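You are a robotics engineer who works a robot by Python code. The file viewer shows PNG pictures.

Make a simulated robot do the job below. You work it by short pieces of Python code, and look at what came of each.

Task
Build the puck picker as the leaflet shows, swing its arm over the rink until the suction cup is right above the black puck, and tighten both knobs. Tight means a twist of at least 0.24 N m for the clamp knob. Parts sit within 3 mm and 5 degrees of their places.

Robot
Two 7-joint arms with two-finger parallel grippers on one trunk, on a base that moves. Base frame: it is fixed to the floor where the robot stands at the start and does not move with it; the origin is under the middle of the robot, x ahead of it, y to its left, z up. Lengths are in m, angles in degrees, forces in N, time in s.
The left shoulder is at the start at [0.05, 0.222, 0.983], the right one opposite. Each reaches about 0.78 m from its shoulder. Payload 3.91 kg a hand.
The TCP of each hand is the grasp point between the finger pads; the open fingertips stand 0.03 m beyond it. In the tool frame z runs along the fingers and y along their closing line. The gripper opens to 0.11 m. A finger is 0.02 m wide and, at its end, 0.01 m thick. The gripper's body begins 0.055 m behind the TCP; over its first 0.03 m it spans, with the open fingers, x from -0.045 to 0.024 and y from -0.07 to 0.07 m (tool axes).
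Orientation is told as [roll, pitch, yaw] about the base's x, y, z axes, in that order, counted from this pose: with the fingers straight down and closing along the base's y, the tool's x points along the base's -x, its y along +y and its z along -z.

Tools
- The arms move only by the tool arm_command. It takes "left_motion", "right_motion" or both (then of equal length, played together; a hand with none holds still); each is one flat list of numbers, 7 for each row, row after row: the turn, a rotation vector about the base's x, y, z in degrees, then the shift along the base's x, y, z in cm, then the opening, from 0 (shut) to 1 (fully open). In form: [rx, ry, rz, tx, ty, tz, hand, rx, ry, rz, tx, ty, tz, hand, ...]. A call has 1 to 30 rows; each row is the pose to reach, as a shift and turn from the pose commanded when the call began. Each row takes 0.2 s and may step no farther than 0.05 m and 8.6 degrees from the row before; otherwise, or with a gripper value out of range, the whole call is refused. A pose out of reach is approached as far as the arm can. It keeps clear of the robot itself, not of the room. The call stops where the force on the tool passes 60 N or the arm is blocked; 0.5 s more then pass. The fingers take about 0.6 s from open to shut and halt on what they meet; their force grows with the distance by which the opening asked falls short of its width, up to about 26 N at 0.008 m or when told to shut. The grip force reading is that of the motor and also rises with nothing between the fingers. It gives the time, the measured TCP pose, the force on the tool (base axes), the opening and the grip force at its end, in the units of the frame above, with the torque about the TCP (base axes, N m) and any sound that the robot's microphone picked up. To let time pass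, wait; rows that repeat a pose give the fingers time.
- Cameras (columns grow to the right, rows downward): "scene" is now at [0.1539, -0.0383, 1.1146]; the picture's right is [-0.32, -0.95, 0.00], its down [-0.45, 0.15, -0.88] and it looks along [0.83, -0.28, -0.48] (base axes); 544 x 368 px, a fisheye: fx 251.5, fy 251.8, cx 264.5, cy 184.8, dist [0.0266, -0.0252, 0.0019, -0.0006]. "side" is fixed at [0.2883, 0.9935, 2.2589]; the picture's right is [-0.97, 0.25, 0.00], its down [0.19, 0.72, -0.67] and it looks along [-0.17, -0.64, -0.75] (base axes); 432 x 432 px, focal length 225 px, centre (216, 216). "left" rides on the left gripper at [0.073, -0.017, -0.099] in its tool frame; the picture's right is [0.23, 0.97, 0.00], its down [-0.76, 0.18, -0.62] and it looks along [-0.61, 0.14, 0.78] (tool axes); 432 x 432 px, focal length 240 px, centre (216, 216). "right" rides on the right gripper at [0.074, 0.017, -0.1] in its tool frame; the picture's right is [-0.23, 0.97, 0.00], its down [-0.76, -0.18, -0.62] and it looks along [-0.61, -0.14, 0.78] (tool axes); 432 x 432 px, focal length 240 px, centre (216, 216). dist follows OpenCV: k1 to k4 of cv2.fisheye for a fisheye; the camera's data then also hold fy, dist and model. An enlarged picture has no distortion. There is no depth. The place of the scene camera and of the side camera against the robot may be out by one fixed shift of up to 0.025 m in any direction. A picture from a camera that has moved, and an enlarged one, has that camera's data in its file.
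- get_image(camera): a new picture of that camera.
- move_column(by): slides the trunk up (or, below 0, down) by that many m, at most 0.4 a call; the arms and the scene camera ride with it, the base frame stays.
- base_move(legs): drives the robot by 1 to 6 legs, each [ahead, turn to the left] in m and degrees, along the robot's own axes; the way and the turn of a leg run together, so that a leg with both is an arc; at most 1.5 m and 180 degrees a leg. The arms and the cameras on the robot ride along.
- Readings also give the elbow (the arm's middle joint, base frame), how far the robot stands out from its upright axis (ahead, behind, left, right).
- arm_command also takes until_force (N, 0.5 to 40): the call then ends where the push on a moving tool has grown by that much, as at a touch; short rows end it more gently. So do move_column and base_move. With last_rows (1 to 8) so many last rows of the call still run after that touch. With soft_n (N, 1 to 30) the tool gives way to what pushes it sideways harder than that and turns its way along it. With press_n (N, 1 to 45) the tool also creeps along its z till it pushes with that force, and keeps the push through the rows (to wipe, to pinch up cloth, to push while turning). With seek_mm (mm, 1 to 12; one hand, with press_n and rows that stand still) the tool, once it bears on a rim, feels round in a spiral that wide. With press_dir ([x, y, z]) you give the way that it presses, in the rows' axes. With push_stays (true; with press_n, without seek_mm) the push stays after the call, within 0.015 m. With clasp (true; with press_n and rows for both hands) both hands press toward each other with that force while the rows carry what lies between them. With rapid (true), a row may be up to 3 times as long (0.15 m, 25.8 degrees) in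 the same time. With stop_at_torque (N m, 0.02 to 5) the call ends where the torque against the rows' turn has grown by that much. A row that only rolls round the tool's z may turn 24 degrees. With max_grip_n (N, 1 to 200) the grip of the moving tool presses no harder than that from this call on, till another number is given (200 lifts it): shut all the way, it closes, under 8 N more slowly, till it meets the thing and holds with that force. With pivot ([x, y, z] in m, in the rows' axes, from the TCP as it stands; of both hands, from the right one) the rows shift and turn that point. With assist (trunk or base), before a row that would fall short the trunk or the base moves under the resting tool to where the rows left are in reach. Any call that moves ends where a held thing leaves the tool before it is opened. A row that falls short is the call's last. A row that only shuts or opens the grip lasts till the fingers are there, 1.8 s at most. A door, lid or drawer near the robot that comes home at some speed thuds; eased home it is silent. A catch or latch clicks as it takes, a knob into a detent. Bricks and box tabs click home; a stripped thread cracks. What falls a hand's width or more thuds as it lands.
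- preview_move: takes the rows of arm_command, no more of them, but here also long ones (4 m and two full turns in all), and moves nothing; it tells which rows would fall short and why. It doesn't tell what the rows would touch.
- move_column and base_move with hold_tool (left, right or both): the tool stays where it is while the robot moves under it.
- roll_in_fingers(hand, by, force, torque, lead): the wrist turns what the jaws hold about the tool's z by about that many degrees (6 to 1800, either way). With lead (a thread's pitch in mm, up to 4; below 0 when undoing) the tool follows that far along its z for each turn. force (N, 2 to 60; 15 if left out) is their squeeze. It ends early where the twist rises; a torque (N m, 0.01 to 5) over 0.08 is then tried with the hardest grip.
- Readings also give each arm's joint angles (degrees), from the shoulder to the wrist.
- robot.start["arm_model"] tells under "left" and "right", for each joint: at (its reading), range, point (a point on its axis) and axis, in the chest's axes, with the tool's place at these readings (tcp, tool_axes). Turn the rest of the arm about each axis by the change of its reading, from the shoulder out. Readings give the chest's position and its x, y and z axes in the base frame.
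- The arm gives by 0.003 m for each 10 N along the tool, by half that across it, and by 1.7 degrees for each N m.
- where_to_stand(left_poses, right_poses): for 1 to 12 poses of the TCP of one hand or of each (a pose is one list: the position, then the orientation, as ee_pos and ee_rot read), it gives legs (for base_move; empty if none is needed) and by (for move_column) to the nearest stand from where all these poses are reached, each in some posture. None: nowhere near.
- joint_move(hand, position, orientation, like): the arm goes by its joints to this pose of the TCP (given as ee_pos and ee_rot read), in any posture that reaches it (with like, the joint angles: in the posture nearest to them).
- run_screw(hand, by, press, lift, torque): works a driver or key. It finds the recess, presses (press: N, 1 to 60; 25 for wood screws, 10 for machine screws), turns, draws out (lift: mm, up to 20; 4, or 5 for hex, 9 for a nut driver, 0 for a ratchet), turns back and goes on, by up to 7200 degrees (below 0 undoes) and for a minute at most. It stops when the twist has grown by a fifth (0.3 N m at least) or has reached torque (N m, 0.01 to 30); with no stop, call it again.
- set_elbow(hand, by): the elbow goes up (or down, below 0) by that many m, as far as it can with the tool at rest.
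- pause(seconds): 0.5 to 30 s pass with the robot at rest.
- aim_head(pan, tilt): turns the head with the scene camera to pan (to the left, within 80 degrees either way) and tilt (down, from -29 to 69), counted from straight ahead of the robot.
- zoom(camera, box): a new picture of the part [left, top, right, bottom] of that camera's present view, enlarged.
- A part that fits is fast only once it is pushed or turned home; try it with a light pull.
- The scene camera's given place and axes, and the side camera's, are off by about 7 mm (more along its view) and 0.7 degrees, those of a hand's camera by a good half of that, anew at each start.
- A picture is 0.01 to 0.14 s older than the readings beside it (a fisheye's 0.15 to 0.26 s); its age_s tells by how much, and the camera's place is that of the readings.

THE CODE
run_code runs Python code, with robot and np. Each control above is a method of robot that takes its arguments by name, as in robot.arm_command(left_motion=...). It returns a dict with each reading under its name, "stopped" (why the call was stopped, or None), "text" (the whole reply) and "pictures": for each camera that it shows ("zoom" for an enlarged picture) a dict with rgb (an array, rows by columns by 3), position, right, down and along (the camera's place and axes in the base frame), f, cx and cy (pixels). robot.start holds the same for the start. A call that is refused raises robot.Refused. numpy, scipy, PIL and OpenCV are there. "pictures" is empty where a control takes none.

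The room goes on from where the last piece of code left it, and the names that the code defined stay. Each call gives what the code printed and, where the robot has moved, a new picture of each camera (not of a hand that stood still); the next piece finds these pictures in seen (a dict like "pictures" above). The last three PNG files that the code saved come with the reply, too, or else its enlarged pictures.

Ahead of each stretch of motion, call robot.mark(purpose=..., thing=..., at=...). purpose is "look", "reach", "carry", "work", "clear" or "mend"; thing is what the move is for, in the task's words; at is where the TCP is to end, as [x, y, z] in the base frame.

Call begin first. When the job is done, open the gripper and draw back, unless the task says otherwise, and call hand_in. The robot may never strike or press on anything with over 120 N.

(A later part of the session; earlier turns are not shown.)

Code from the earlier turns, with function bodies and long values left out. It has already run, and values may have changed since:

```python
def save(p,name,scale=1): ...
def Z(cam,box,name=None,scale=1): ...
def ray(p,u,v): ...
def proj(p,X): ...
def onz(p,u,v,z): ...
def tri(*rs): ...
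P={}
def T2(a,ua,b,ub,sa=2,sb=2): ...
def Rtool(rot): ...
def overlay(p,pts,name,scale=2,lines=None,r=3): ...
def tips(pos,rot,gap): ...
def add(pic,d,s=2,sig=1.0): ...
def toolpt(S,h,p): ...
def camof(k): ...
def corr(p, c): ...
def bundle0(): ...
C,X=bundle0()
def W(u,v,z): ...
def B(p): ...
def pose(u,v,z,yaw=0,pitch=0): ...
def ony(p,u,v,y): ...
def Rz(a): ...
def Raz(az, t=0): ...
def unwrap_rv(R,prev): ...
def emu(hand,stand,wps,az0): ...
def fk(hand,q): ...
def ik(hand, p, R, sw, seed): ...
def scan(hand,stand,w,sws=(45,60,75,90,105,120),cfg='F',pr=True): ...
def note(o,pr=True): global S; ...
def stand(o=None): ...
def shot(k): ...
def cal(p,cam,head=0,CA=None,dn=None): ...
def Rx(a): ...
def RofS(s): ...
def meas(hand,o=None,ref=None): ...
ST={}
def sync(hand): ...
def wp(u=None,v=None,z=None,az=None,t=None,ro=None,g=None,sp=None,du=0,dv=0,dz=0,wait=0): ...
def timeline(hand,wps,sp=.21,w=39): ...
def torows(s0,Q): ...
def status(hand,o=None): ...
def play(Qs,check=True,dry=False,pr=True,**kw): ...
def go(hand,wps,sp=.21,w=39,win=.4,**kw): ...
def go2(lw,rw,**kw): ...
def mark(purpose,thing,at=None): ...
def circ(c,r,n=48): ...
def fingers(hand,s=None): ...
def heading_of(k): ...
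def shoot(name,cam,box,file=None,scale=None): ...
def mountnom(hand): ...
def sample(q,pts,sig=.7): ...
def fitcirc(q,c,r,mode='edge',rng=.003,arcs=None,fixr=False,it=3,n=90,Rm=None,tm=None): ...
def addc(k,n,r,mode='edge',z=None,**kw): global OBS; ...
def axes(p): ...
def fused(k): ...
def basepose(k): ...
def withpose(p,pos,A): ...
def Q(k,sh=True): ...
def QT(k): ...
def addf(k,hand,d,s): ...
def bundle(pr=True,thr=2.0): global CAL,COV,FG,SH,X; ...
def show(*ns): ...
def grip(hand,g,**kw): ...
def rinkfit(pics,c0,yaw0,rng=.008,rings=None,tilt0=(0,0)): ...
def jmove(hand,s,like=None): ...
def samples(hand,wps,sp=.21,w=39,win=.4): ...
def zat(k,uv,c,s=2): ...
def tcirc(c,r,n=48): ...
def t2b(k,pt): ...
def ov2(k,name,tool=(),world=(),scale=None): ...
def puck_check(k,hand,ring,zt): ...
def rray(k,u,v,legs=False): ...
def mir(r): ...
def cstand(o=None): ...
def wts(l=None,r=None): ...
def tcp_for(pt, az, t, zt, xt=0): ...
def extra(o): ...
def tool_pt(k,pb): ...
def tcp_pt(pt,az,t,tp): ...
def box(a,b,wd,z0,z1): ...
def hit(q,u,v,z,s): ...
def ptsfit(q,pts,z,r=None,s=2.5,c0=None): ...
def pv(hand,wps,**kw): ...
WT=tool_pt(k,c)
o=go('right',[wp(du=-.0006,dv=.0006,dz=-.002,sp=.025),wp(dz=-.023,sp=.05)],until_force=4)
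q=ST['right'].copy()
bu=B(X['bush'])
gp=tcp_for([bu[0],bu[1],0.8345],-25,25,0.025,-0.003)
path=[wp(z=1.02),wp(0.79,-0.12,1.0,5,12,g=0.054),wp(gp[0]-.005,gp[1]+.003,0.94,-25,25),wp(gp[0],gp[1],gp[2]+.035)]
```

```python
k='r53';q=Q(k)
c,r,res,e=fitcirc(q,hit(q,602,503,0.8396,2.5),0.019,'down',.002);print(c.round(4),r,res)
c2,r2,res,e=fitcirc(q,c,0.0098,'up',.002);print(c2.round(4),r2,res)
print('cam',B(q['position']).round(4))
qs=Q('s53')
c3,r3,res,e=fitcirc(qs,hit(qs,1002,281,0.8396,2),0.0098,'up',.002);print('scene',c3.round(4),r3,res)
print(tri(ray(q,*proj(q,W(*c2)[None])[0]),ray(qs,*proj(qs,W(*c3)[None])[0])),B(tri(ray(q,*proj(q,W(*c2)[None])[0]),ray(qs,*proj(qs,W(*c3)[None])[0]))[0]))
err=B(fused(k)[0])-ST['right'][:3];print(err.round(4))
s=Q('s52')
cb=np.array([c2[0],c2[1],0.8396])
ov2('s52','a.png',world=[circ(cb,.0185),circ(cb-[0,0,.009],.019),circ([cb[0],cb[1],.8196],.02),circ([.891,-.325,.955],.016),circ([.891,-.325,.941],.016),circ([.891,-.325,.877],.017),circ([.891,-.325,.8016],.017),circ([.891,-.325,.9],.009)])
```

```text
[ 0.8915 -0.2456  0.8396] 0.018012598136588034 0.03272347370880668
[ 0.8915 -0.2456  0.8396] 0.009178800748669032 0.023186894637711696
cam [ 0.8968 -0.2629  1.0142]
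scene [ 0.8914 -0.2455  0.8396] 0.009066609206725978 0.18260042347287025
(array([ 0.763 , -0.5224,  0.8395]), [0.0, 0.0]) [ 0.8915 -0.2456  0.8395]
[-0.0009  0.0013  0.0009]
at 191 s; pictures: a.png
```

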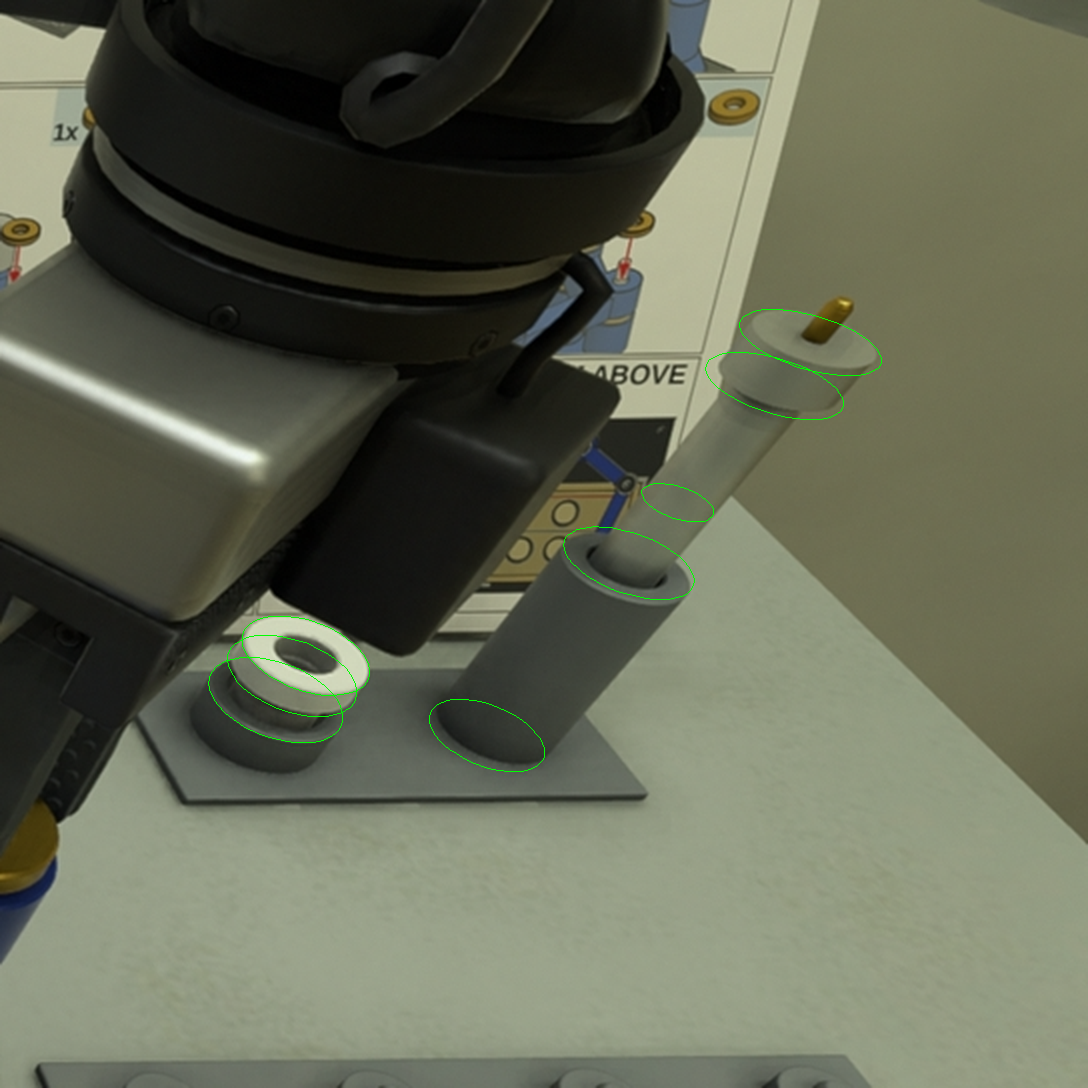

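```python
gp=tcp_for([0.8915,-0.2456,0.8355],-25,25,0.025,-0.003)-np.r_[err[:2],0]*.5;print(gp)
go('right',[wp(*gp,sp=.08)])
grip('right',0)
shoot('r54','right',[150,110,290,250],'a.png')
k='r54';q=Q(k)
c2,r2,res,e=fitcirc(q,[0.8915,-0.2456,0.8396],0.0092,'up',.003);print(c2.round(4),r2,res)
BT=tool_pt(k,c2);BB=tool_pt(k,c2-[0,0,.036]);print(BT.round(4),BB.round(4))
```

```text
[ 0.8848 -0.2429  0.8594]
right t 192.4 at [ 0.8845 -0.2414  0.8599] [-25.1  25.    0.1] err [-0.3  1.5  0.5] gap 0.054 gripF 0.1 F [-1.4  0.   0.5] M [0.01 0.   0.01] 
   q [82.0, 28.5, -89.8, 64.9, -113.1, 65.8, 47.3] elbow [ 0.532 -0.277  1.065] chest z 1.1038
right t 193.4 at [ 0.8845 -0.2409  0.8598] [-25.1  25.1  -0. ] err [-0.3  2.1  0.4] gap 0.0347 gripF 26.0 F [0.1 0.6 0.4] M [ 0.03 -0.02 -0.01] 
   q [81.9, 28.5, -89.8, 65.0, -113.1, 65.8, 47.4] elbow [ 0.532 -0.277  1.065] chest z 1.1038
[ 0.8919 -0.2447  0.8396] 0.009256166196920759 0.028220974497477312
[-0.0012 -0.0001  0.0216] [-0.0165 -0.0001  0.0542]
at 193 s; pictures: scene, right, side, a.png
```

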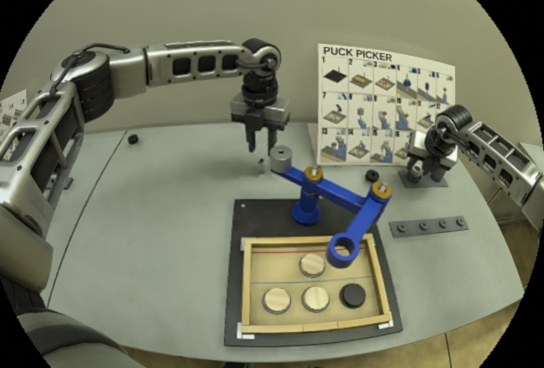

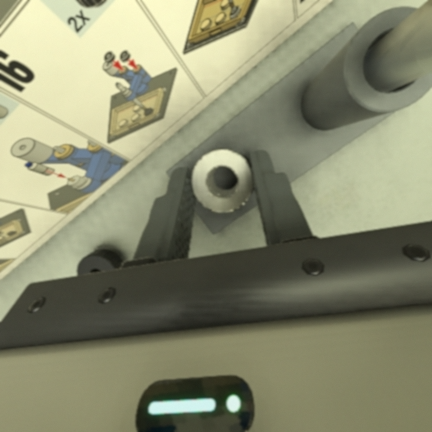

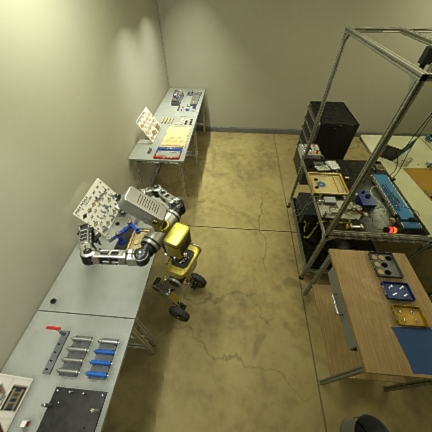

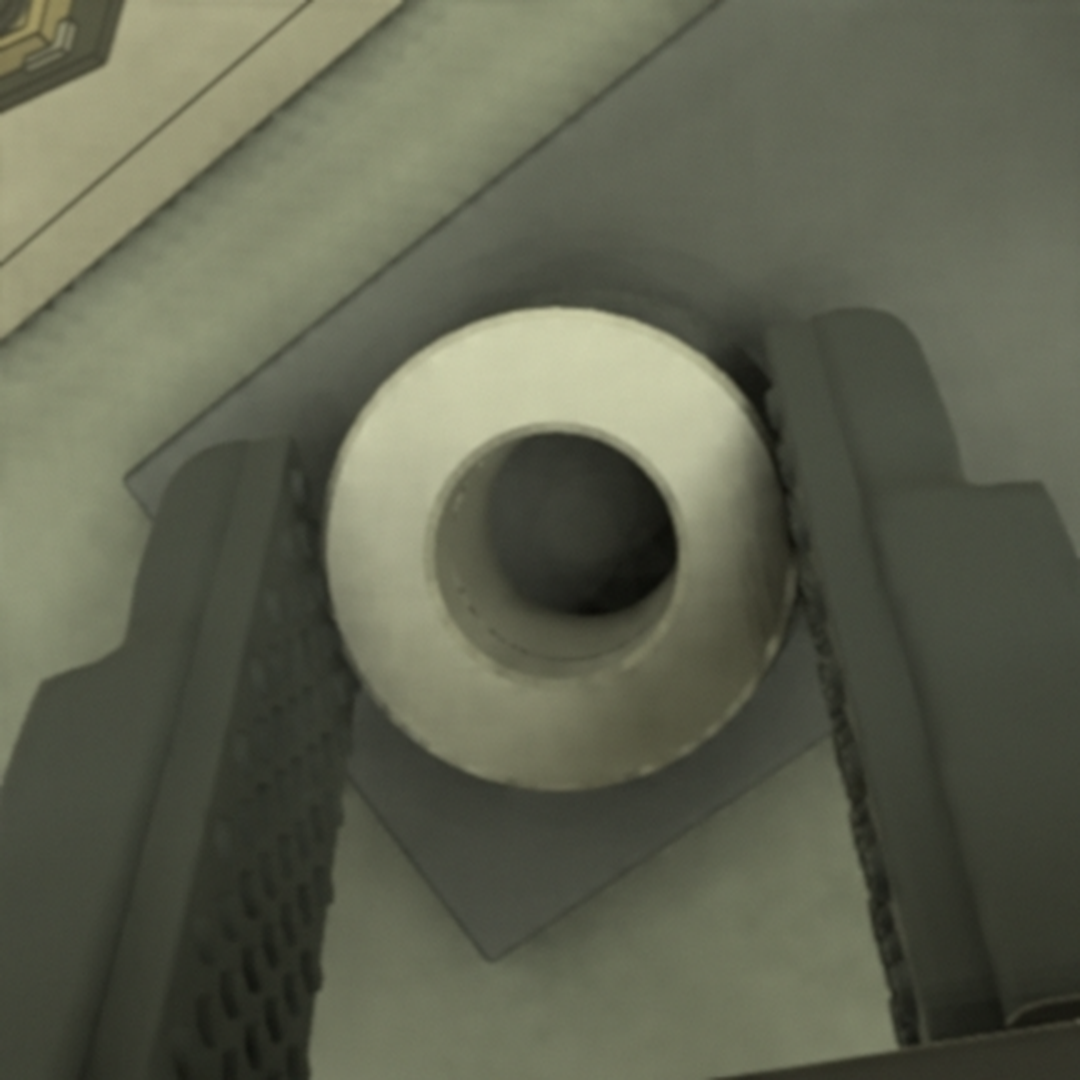

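```python
TIP=np.array([0.6271,0.0455,0.9596])
AZB=95
hov=tcp_pt(TIP+[0,0,.008],AZB,25,BB);print(hov)
path=[wp(dz=.04,sp=.12),wp(0.83,-0.19,0.99,-5),wp(0.70,-0.08,1.055,55),wp(hov[0],hov[1],1.045,AZB),wp(*hov)]
go('right',path,dry=True)
mark('carry','bushing',hov-[0,0,.036])
go('right',path)
shoot('r55','right',[160,110,290,240],'a.png')
shoot('s55','scene',[300,185,400,285],'b.png')
```

```text
[0.6279 0.0376 1.0237]
20 rows every row is in reach
right t 197.8 at [0.6277 0.0387 1.0227] [95.2 25.2  0.1] err [-0.2  1.1 -1. ] gap 0.0347 gripF 26.3 F [-0.5  0.8  0.1] M [0.   0.   0.02] 
   q [91.6, 33.3, -72.0, 119.6, -68.1, 83.0, -25.7] elbow [ 0.518 -0.293  1.114] chest z 1.0995
at 198 s; pictures: scene, right, side, a.png, b.png
```

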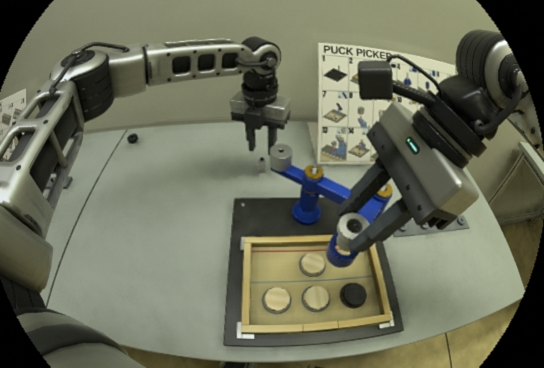

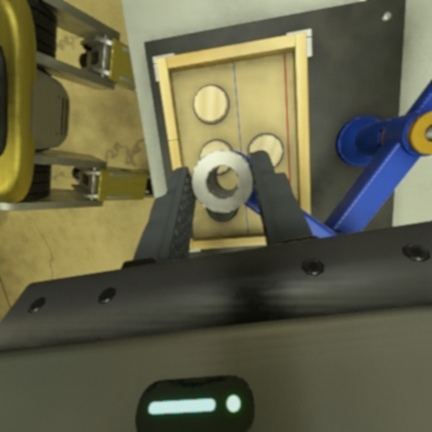

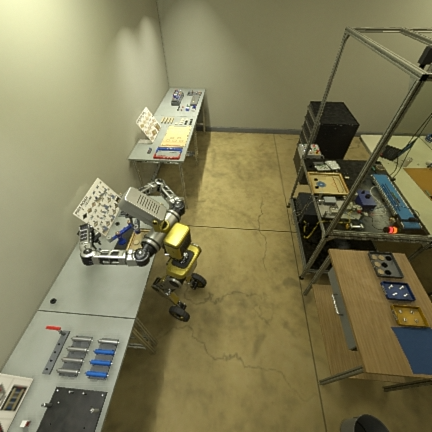

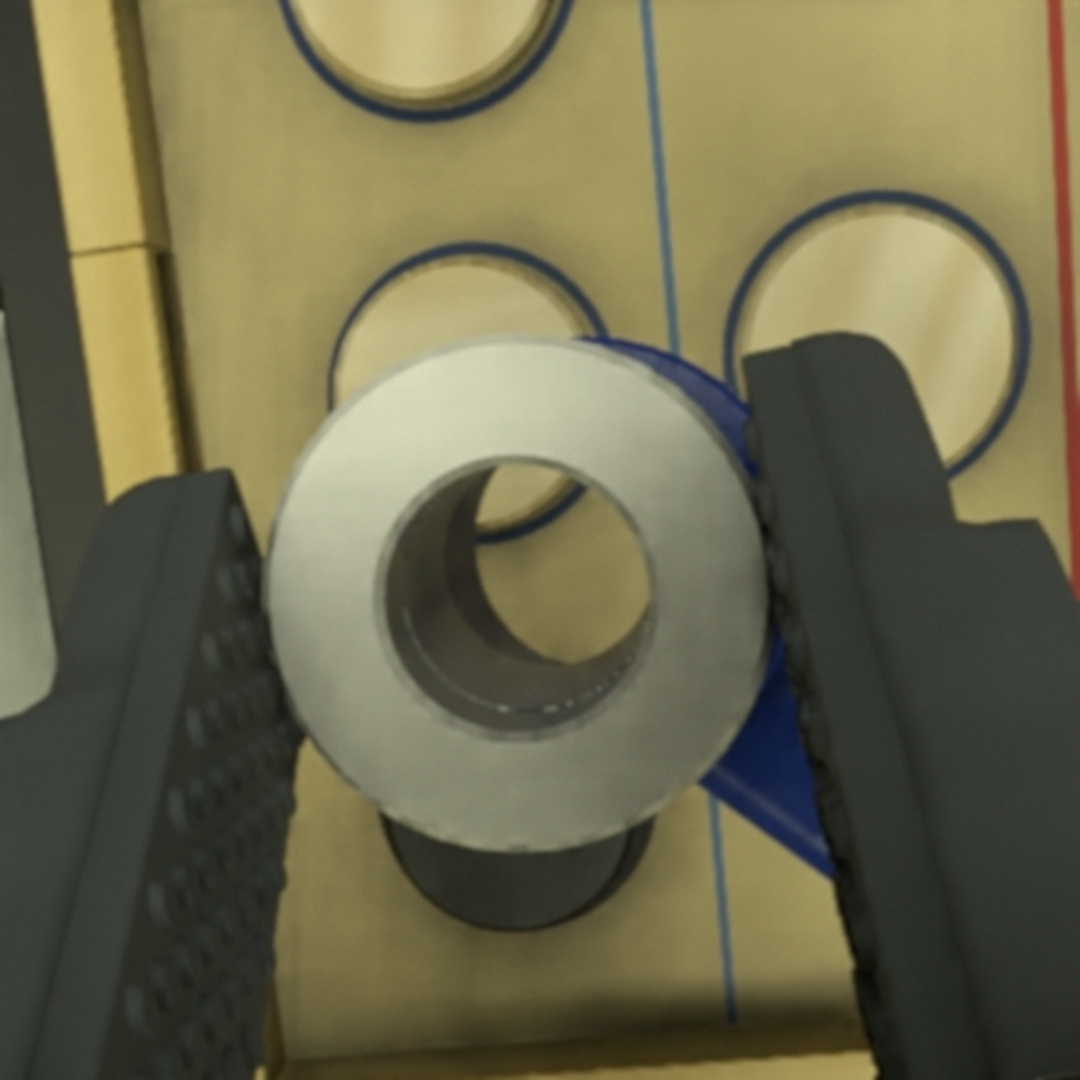

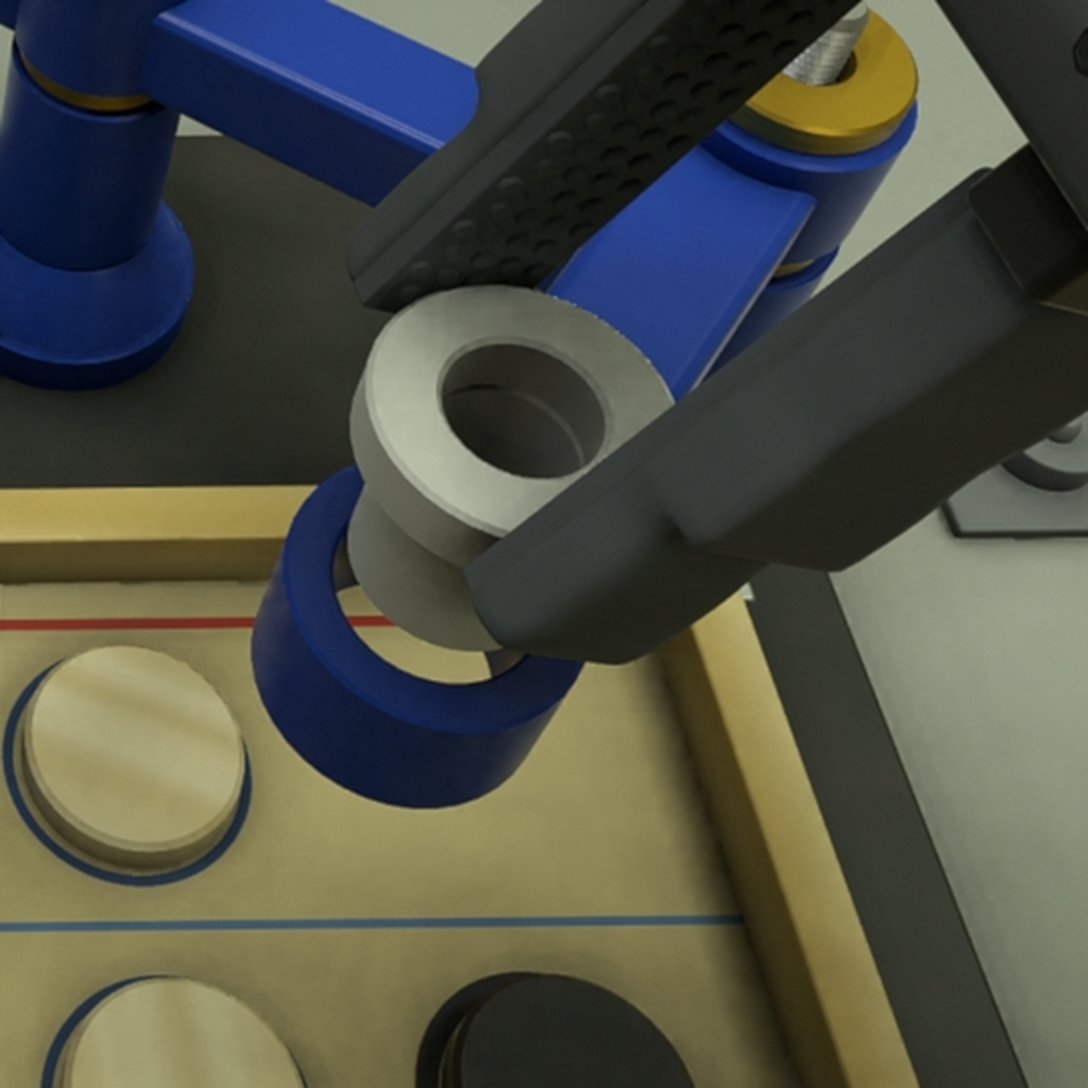

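```python
k='r55';q=Q(k)
bt=t2b(k,BT);bb=t2b(k,BB)
c2,r2,res,e=fitcirc(q,bt,0.0092,'up',.001);print('bush top',c2.round(4),r2,res,bb.round(4))
print('bush bore bottom',ptsfit(q,[(445,545),(452,585),(475,625),(510,653),(545,664),(590,663),(625,643)],bb[2]+.002,c0=bb))
print('hole bottom',ptsfit(q,[(497,467),(480,505),(476,545),(487,592),(515,632),(545,654),(565,662)],0.9344,c0=TIP),ptsfit(q,[(497,467),(480,505),(476,545),(487,592),(515,632),(545,654),(565,662)],0.9344,.0131,c0=TIP))
print('boss',ptsfit(q,[(585,338),(630,343),(680,360),(720,383),(747,405)],0.9588,.020,c0=TIP))
qs=Q('s55')
c3,r3,res,e=fitcirc(qs,hit(qs,524,410,bt[2],2),0.0092,'up',.001);print('scene bush top',c3.round(4),r3,res)
c4,r4,res,e=fitcirc(qs,TIP,0.0138,'edge',.0015,arcs=[(70,220)]);print('scene hole',c4.round(4),r4,res)
for z in [bb[2],bb[2]+.002,bb[2]+.004]: print('scene bush bottom',z,ptsfit(qs,[(348,535),(355,572),(378,607),(415,635),(455,649),(490,650)],z,s=2,c0=TIP))
```

```text
bush top [0.6273 0.0468 1.0026] 0.009588241830902986 0.10900570903995319 [0.6269 0.0466 0.9666]
bush bore bottom (array([0.628 , 0.0471, 0.0099]), np.float64(0.173))
hole bottom (array([0.6302, 0.0452, 0.0133]), np.float64(0.02)) (array([0.63  , 0.0451]), np.float64(0.049))
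boss (array([0.6295, 0.0447]), np.float64(0.103))
scene bush top [0.627  0.0456 1.0026] 0.00927450039899202 0.019903090544433864
scene hole [0.6269 0.0457 0.9596] 0.013034041271561313 0.02208804361809001
scene bush bottom 0.9666157904887479 (array([0.628 , 0.0448, 0.0132]), np.float64(0.017))
scene bush bottom 0.9686157904887479 (array([0.6269, 0.0456, 0.0131]), np.float64(0.016))
scene bush bottom 0.9706157904887479 (array([0.6258, 0.0463, 0.013 ]), np.float64(0.016))
at 198 s; pictures: none, as the robot has not moved
```

```python
o=go('right',[wp(du=.0021,dv=-.0016,dz=-.002,sp=.02),wp(dz=-.035,sp=.05)],until_force=4)
print(o['stopped'])
shoot('r56','right',[160,110,290,240],'a.png')
shoot('s56','scene',[300,185,400,285],'b.png')
print(t2b('r56',BT))
```

```text
right t 200.0 at [0.6313 0.0352 0.9865] [95.3 25.2 -0.1] err [ 1.4 -0.8 -0.2] gap 0.0347 gripF 26.1 F [ 0.6 -0.2  2.9] M [-0.02 -0.08  0.02] 
   q [86.6, 34.7, -75.6, 121.4, -74.3, 79.6, -27.5] elbow [ 0.507 -0.298  1.098] chest z 1.1069
None
[0.6303 0.043  0.967 ]
at 200 s; pictures: scene, right, side, a.png, b.png
```

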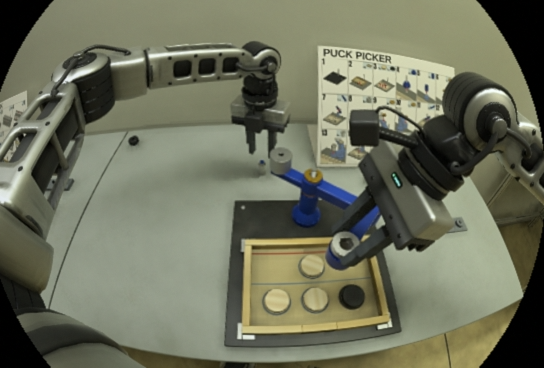

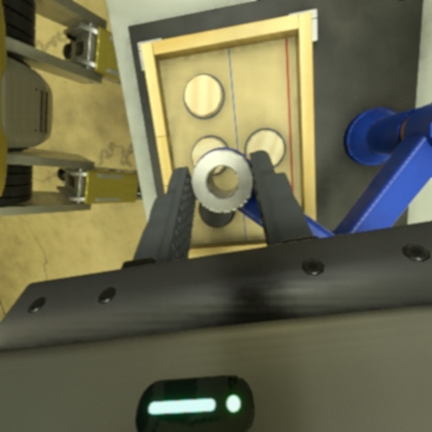

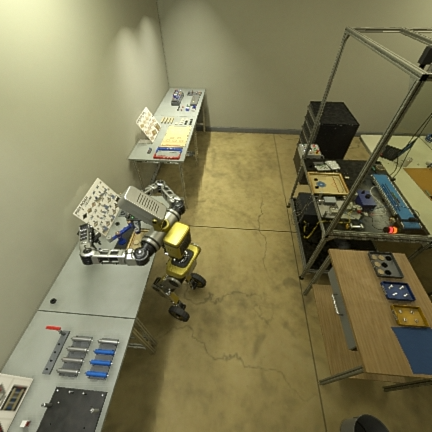

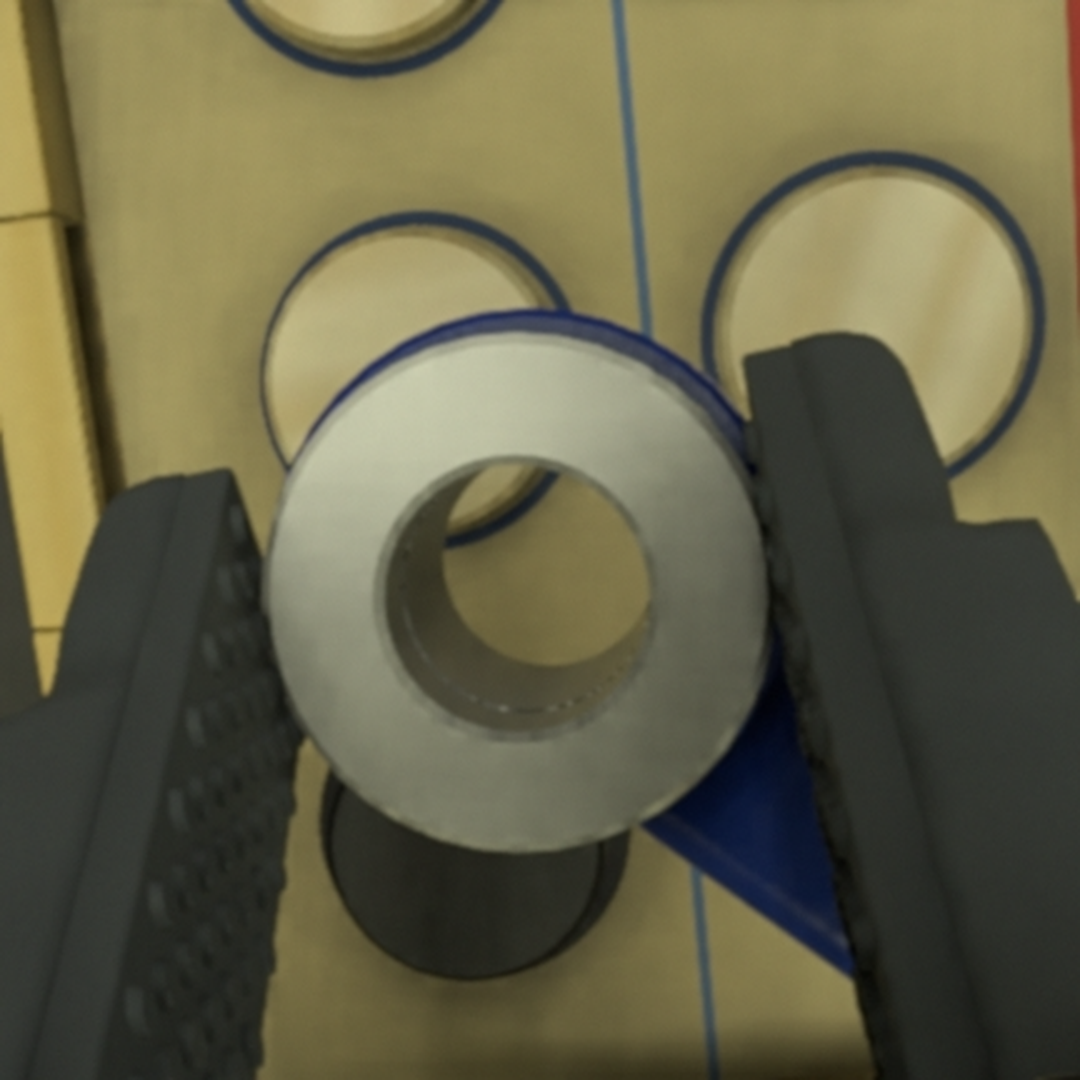

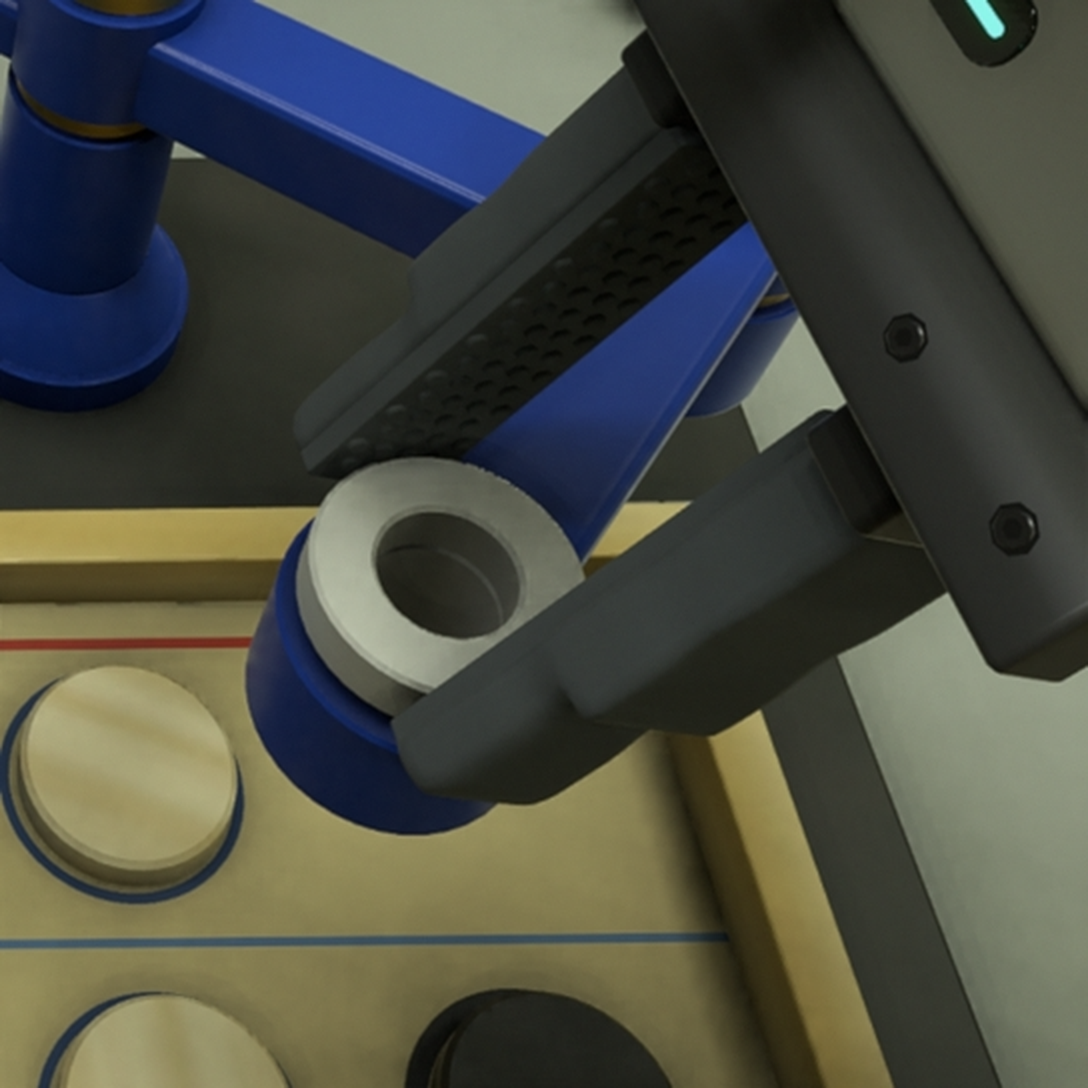

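```python
mark('clear','bushing',[0.63,0.03,1.03])
q=ST['right'].copy();q[2]+=.001;q[6]=.05
play({'right':np.array([q,q,q])},check=False,pr=False)
qp=B(X['qpin'])
gp=tcp_for([qp[0],qp[1],0.949],-22,18,0.0245,-0.002);print(gp)
path=[wp(dz=.04,dv=-.005),wp(0.72,-0.12,1.05,45,22,g=0.048),wp(gp[0]-.008,gp[1]+.003,1.035,-22,18),wp(gp[0],gp[1],gp[2]+.036)]
go('right',path,dry=True)
mark('reach','quill',gp)
go('right',path)
shoot('r57','right',[150,110,290,250],'a.png')
shoot('s57','scene',[300,185,400,285],'b.png')
shoot('s57q','scene',[410,100,500,190],'c.png')
```

```text
[ 0.8858 -0.3229  0.9729]
19 rows every row is in reach
right t 204.9 at [ 0.8847 -0.3233  1.0066] [-21.6  17.7   0. ] err [-1.1 -0.4 -2.3] gap 0.0476 gripF 0.0 F [-0.1 -0.3 -0.3] M [ 0.01 -0.03 -0.01] 
   q [96.7, 23.5, -84.8, 37.4, -97.5, 82.6, 16.2] elbow [ 0.551 -0.254  1.14 ] chest z 1.1059
at 205 s; pictures: scene, right, side, a.png, b.png, c.png
```

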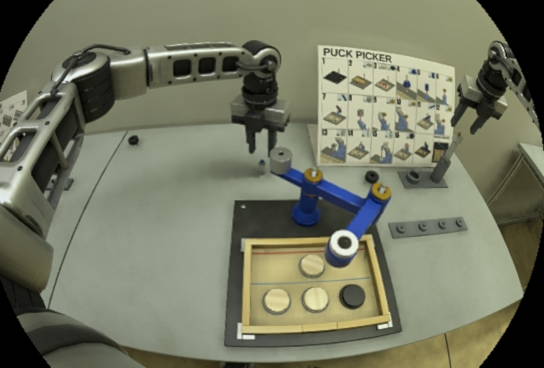

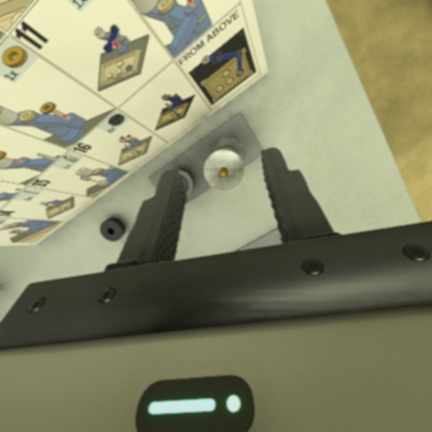

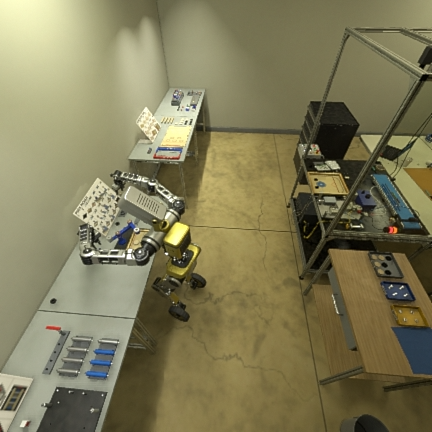

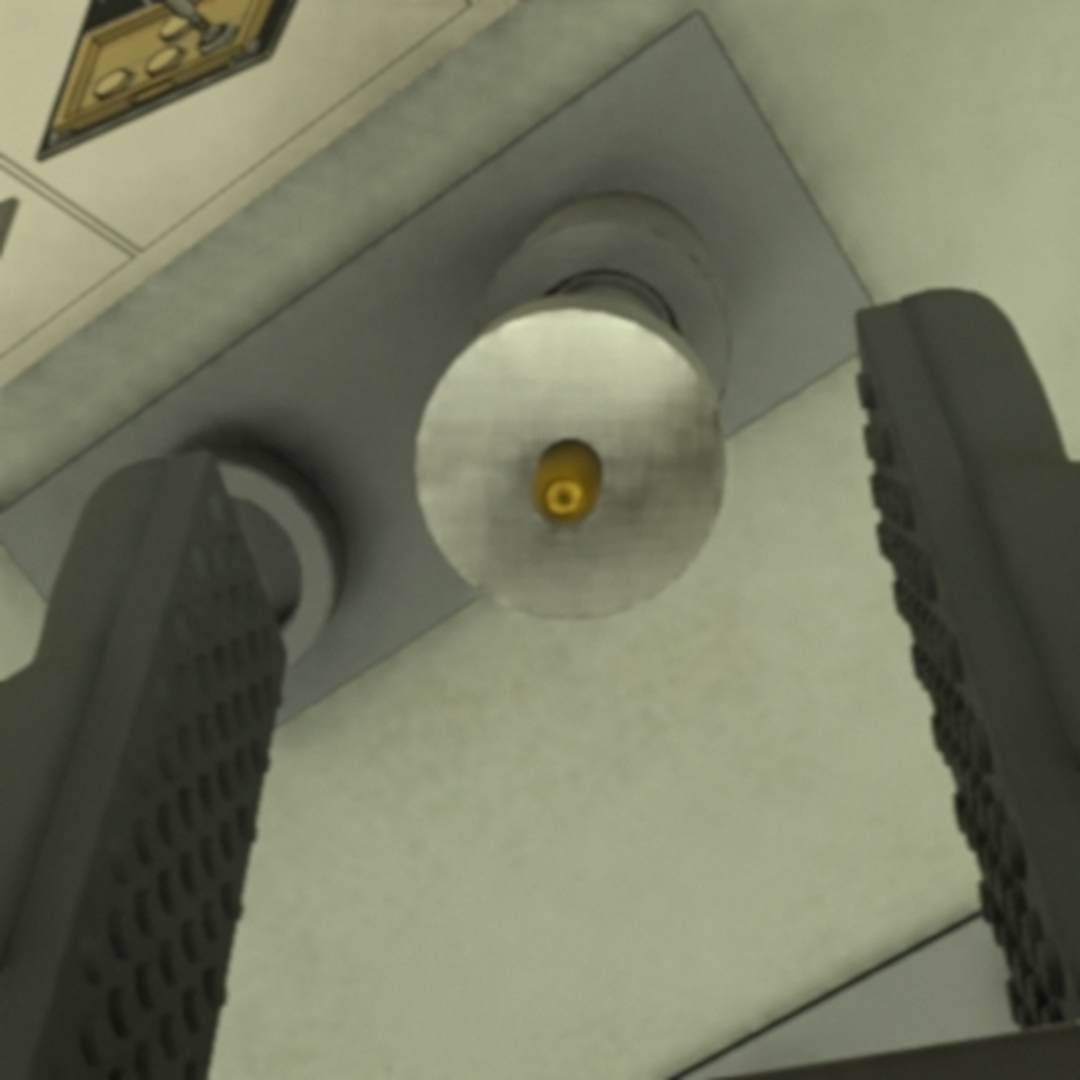

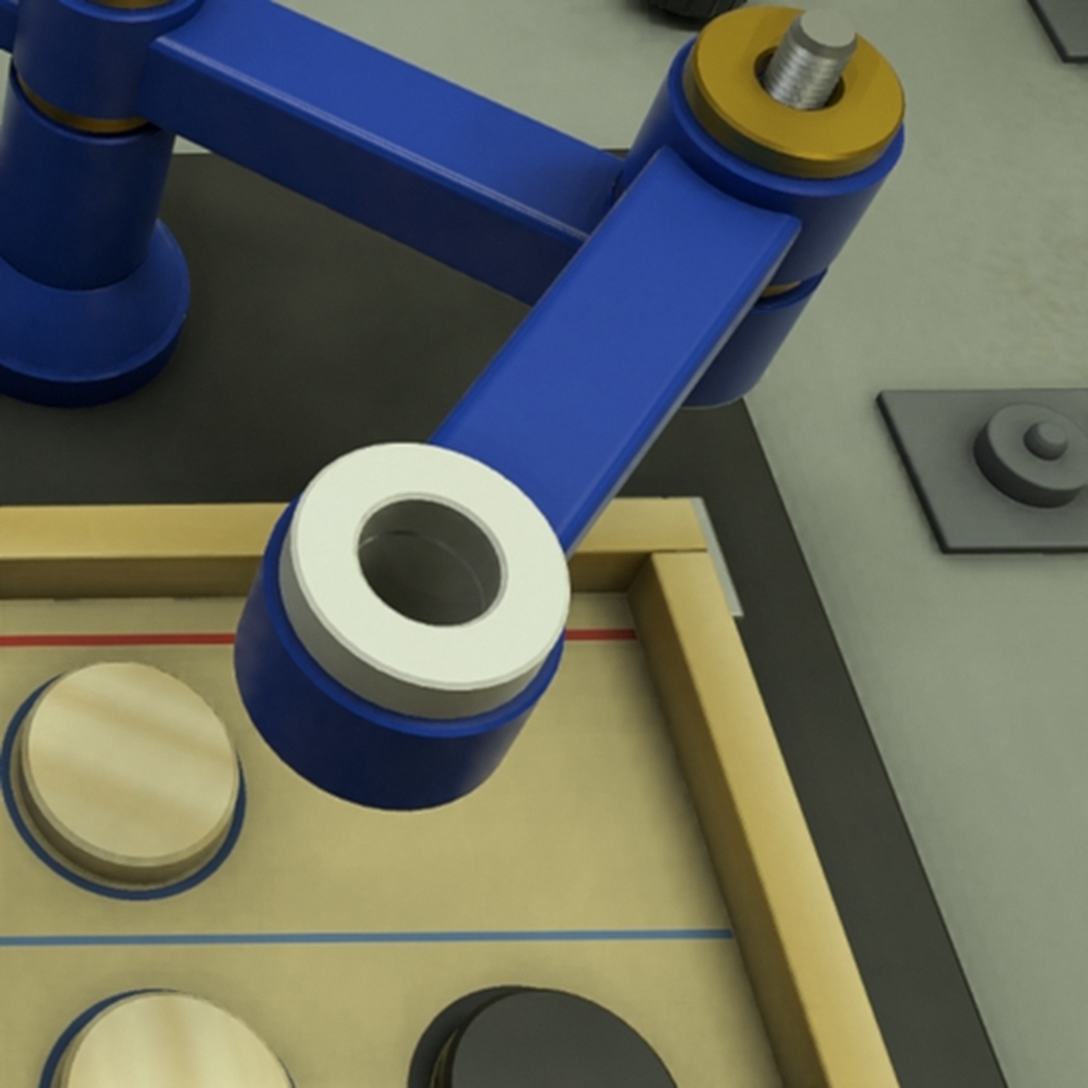

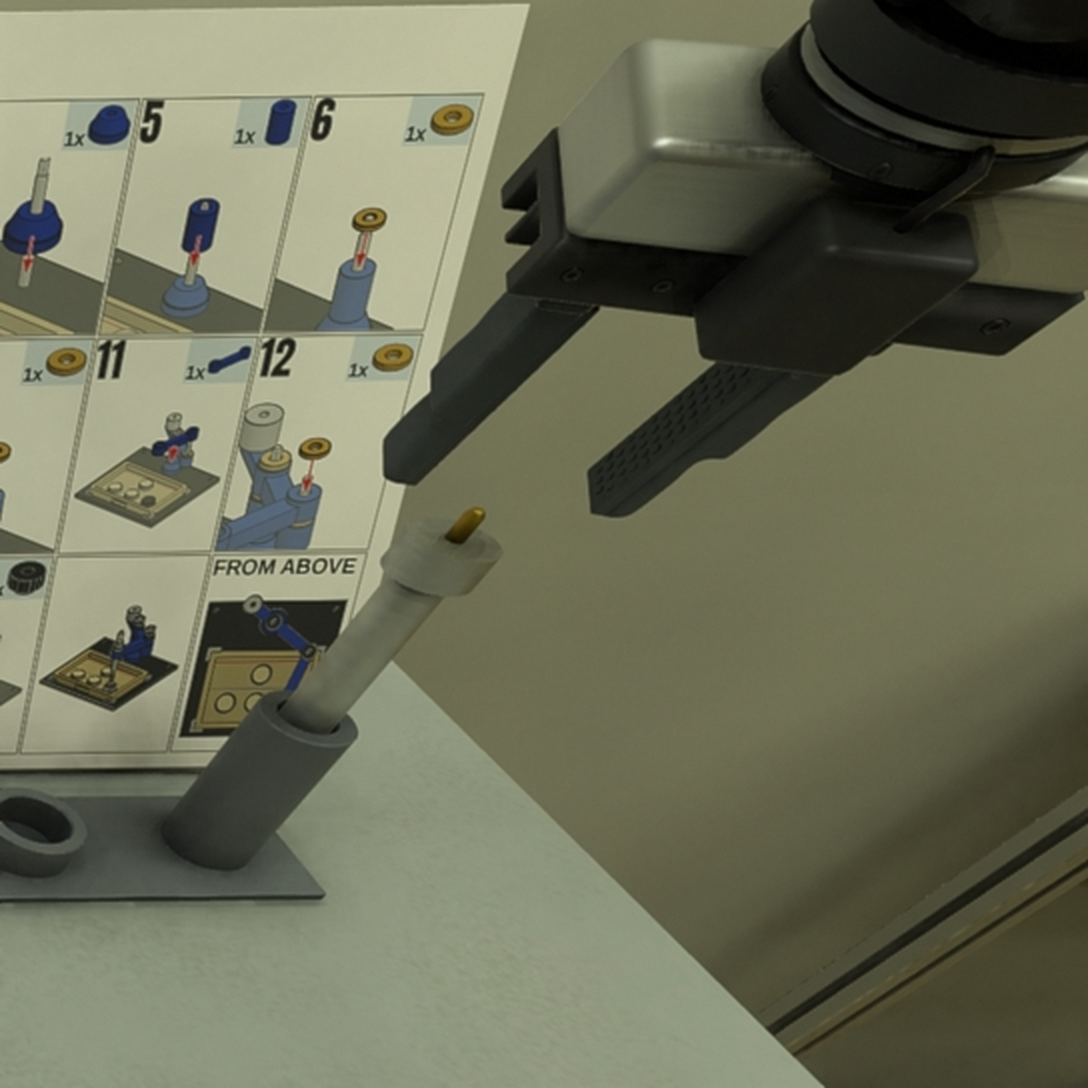

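```python
k='r57';q=Q(k);qs=Q('s57q')
print('head',ptsfit(q,[(417,470),(440,380),(500,325),(570,309),(660,335),(712,395),(724,470),(690,565),(620,613),(560,617),(480,585),(432,530)],0.9556,c0=qp))
X1,rr=tri(ray(q,564/2.5,497/2.5),ray(qs,478/2,511/2));print('pin top',B(X1).round(4),rr)
X2,rr=tri(ray(q,570/2.5,466/2.5),ray(qs,457/2,538/2));print('pin base',B(X2).round(4),rr)
err=B(fused(k)[0])-ST['right'][:3];print(err.round(4))
qs=Q('s57')
for z in [0.9656,0.9676]:
    c3,r3,res,e=fitcirc(qs,hit(qs,431,560,z,2),0.0092,'up',.001);print('scene bush top',c3.round(4),r3,res)
    c3,r3,res,e=fitcirc(qs,c3,0.018,'down',.001,arcs=[(-60,30)]);print('   outer',c3.round(4),r3,res)
```

```text
head (array([ 0.8908, -0.3257,  0.014 ]), np.float64(0.238))
pin top [ 0.8906 -0.3256  0.9673] [0.0001, 0.0001]
pin base [ 0.891  -0.326   0.9565] [0.0002, 0.0002]
[-0.0011 -0.0006 -0.0024]
scene bush top [0.6315 0.0452 0.9656] 0.009332550271198501 0.045822186163372094
   outer [0.6317 0.045  0.9656] 0.017996190613189113 0.0181776233835855
scene bush top [0.6304 0.0459 0.9676] 0.009262715437922701 0.04587693168324816
   outer [0.6306 0.0457 0.9676] 0.01785623382512554 0.019276848949287967
at 205 s; pictures: none, as the robot has not moved
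```

```python
gp=tcp_for([0.8908,-0.3257,0.9495],-22,18,0.0245,-0.002)-np.r_[err[:2],0]*.6;print(gp)
go('right',[wp(*gp,sp=.08)])
grip('right',0)
shoot('r58','right',[150,110,290,250],'a.png')
shoot('s58','scene',[410,100,500,190],'c.png')
```

```text
[ 0.8862 -0.3232  0.9734]
right t 206.2 at [ 0.8867 -0.3231  0.9719] [-21.7  17.8  -0.1] err [ 0.5  0.1 -1.5] gap 0.0476 gripF 0.1 F [-0.4  0.5  0.4] M [ 0.03 -0.01  0.01] 
   q [93.3, 24.5, -85.3, 39.5, -98.1, 79.1, 17.5] elbow [ 0.548 -0.258  1.122] chest z 1.1059
right t 207.2 at [ 0.8872 -0.3231  0.9719] [-22.   17.8  -0. ] err [ 1.   0.2 -1.5] gap 0.0264 gripF 26.1 F [-0.1  0.1 -0.5] M [ 0.    0.02 -0.02] 
   q [93.3, 24.3, -85.3, 39.1, -98.2, 79.1, 17.7] elbow [ 0.551 -0.258  1.124] chest z 1.1058
at 207 s; pictures: scene, right, side, a.png, c.png
```

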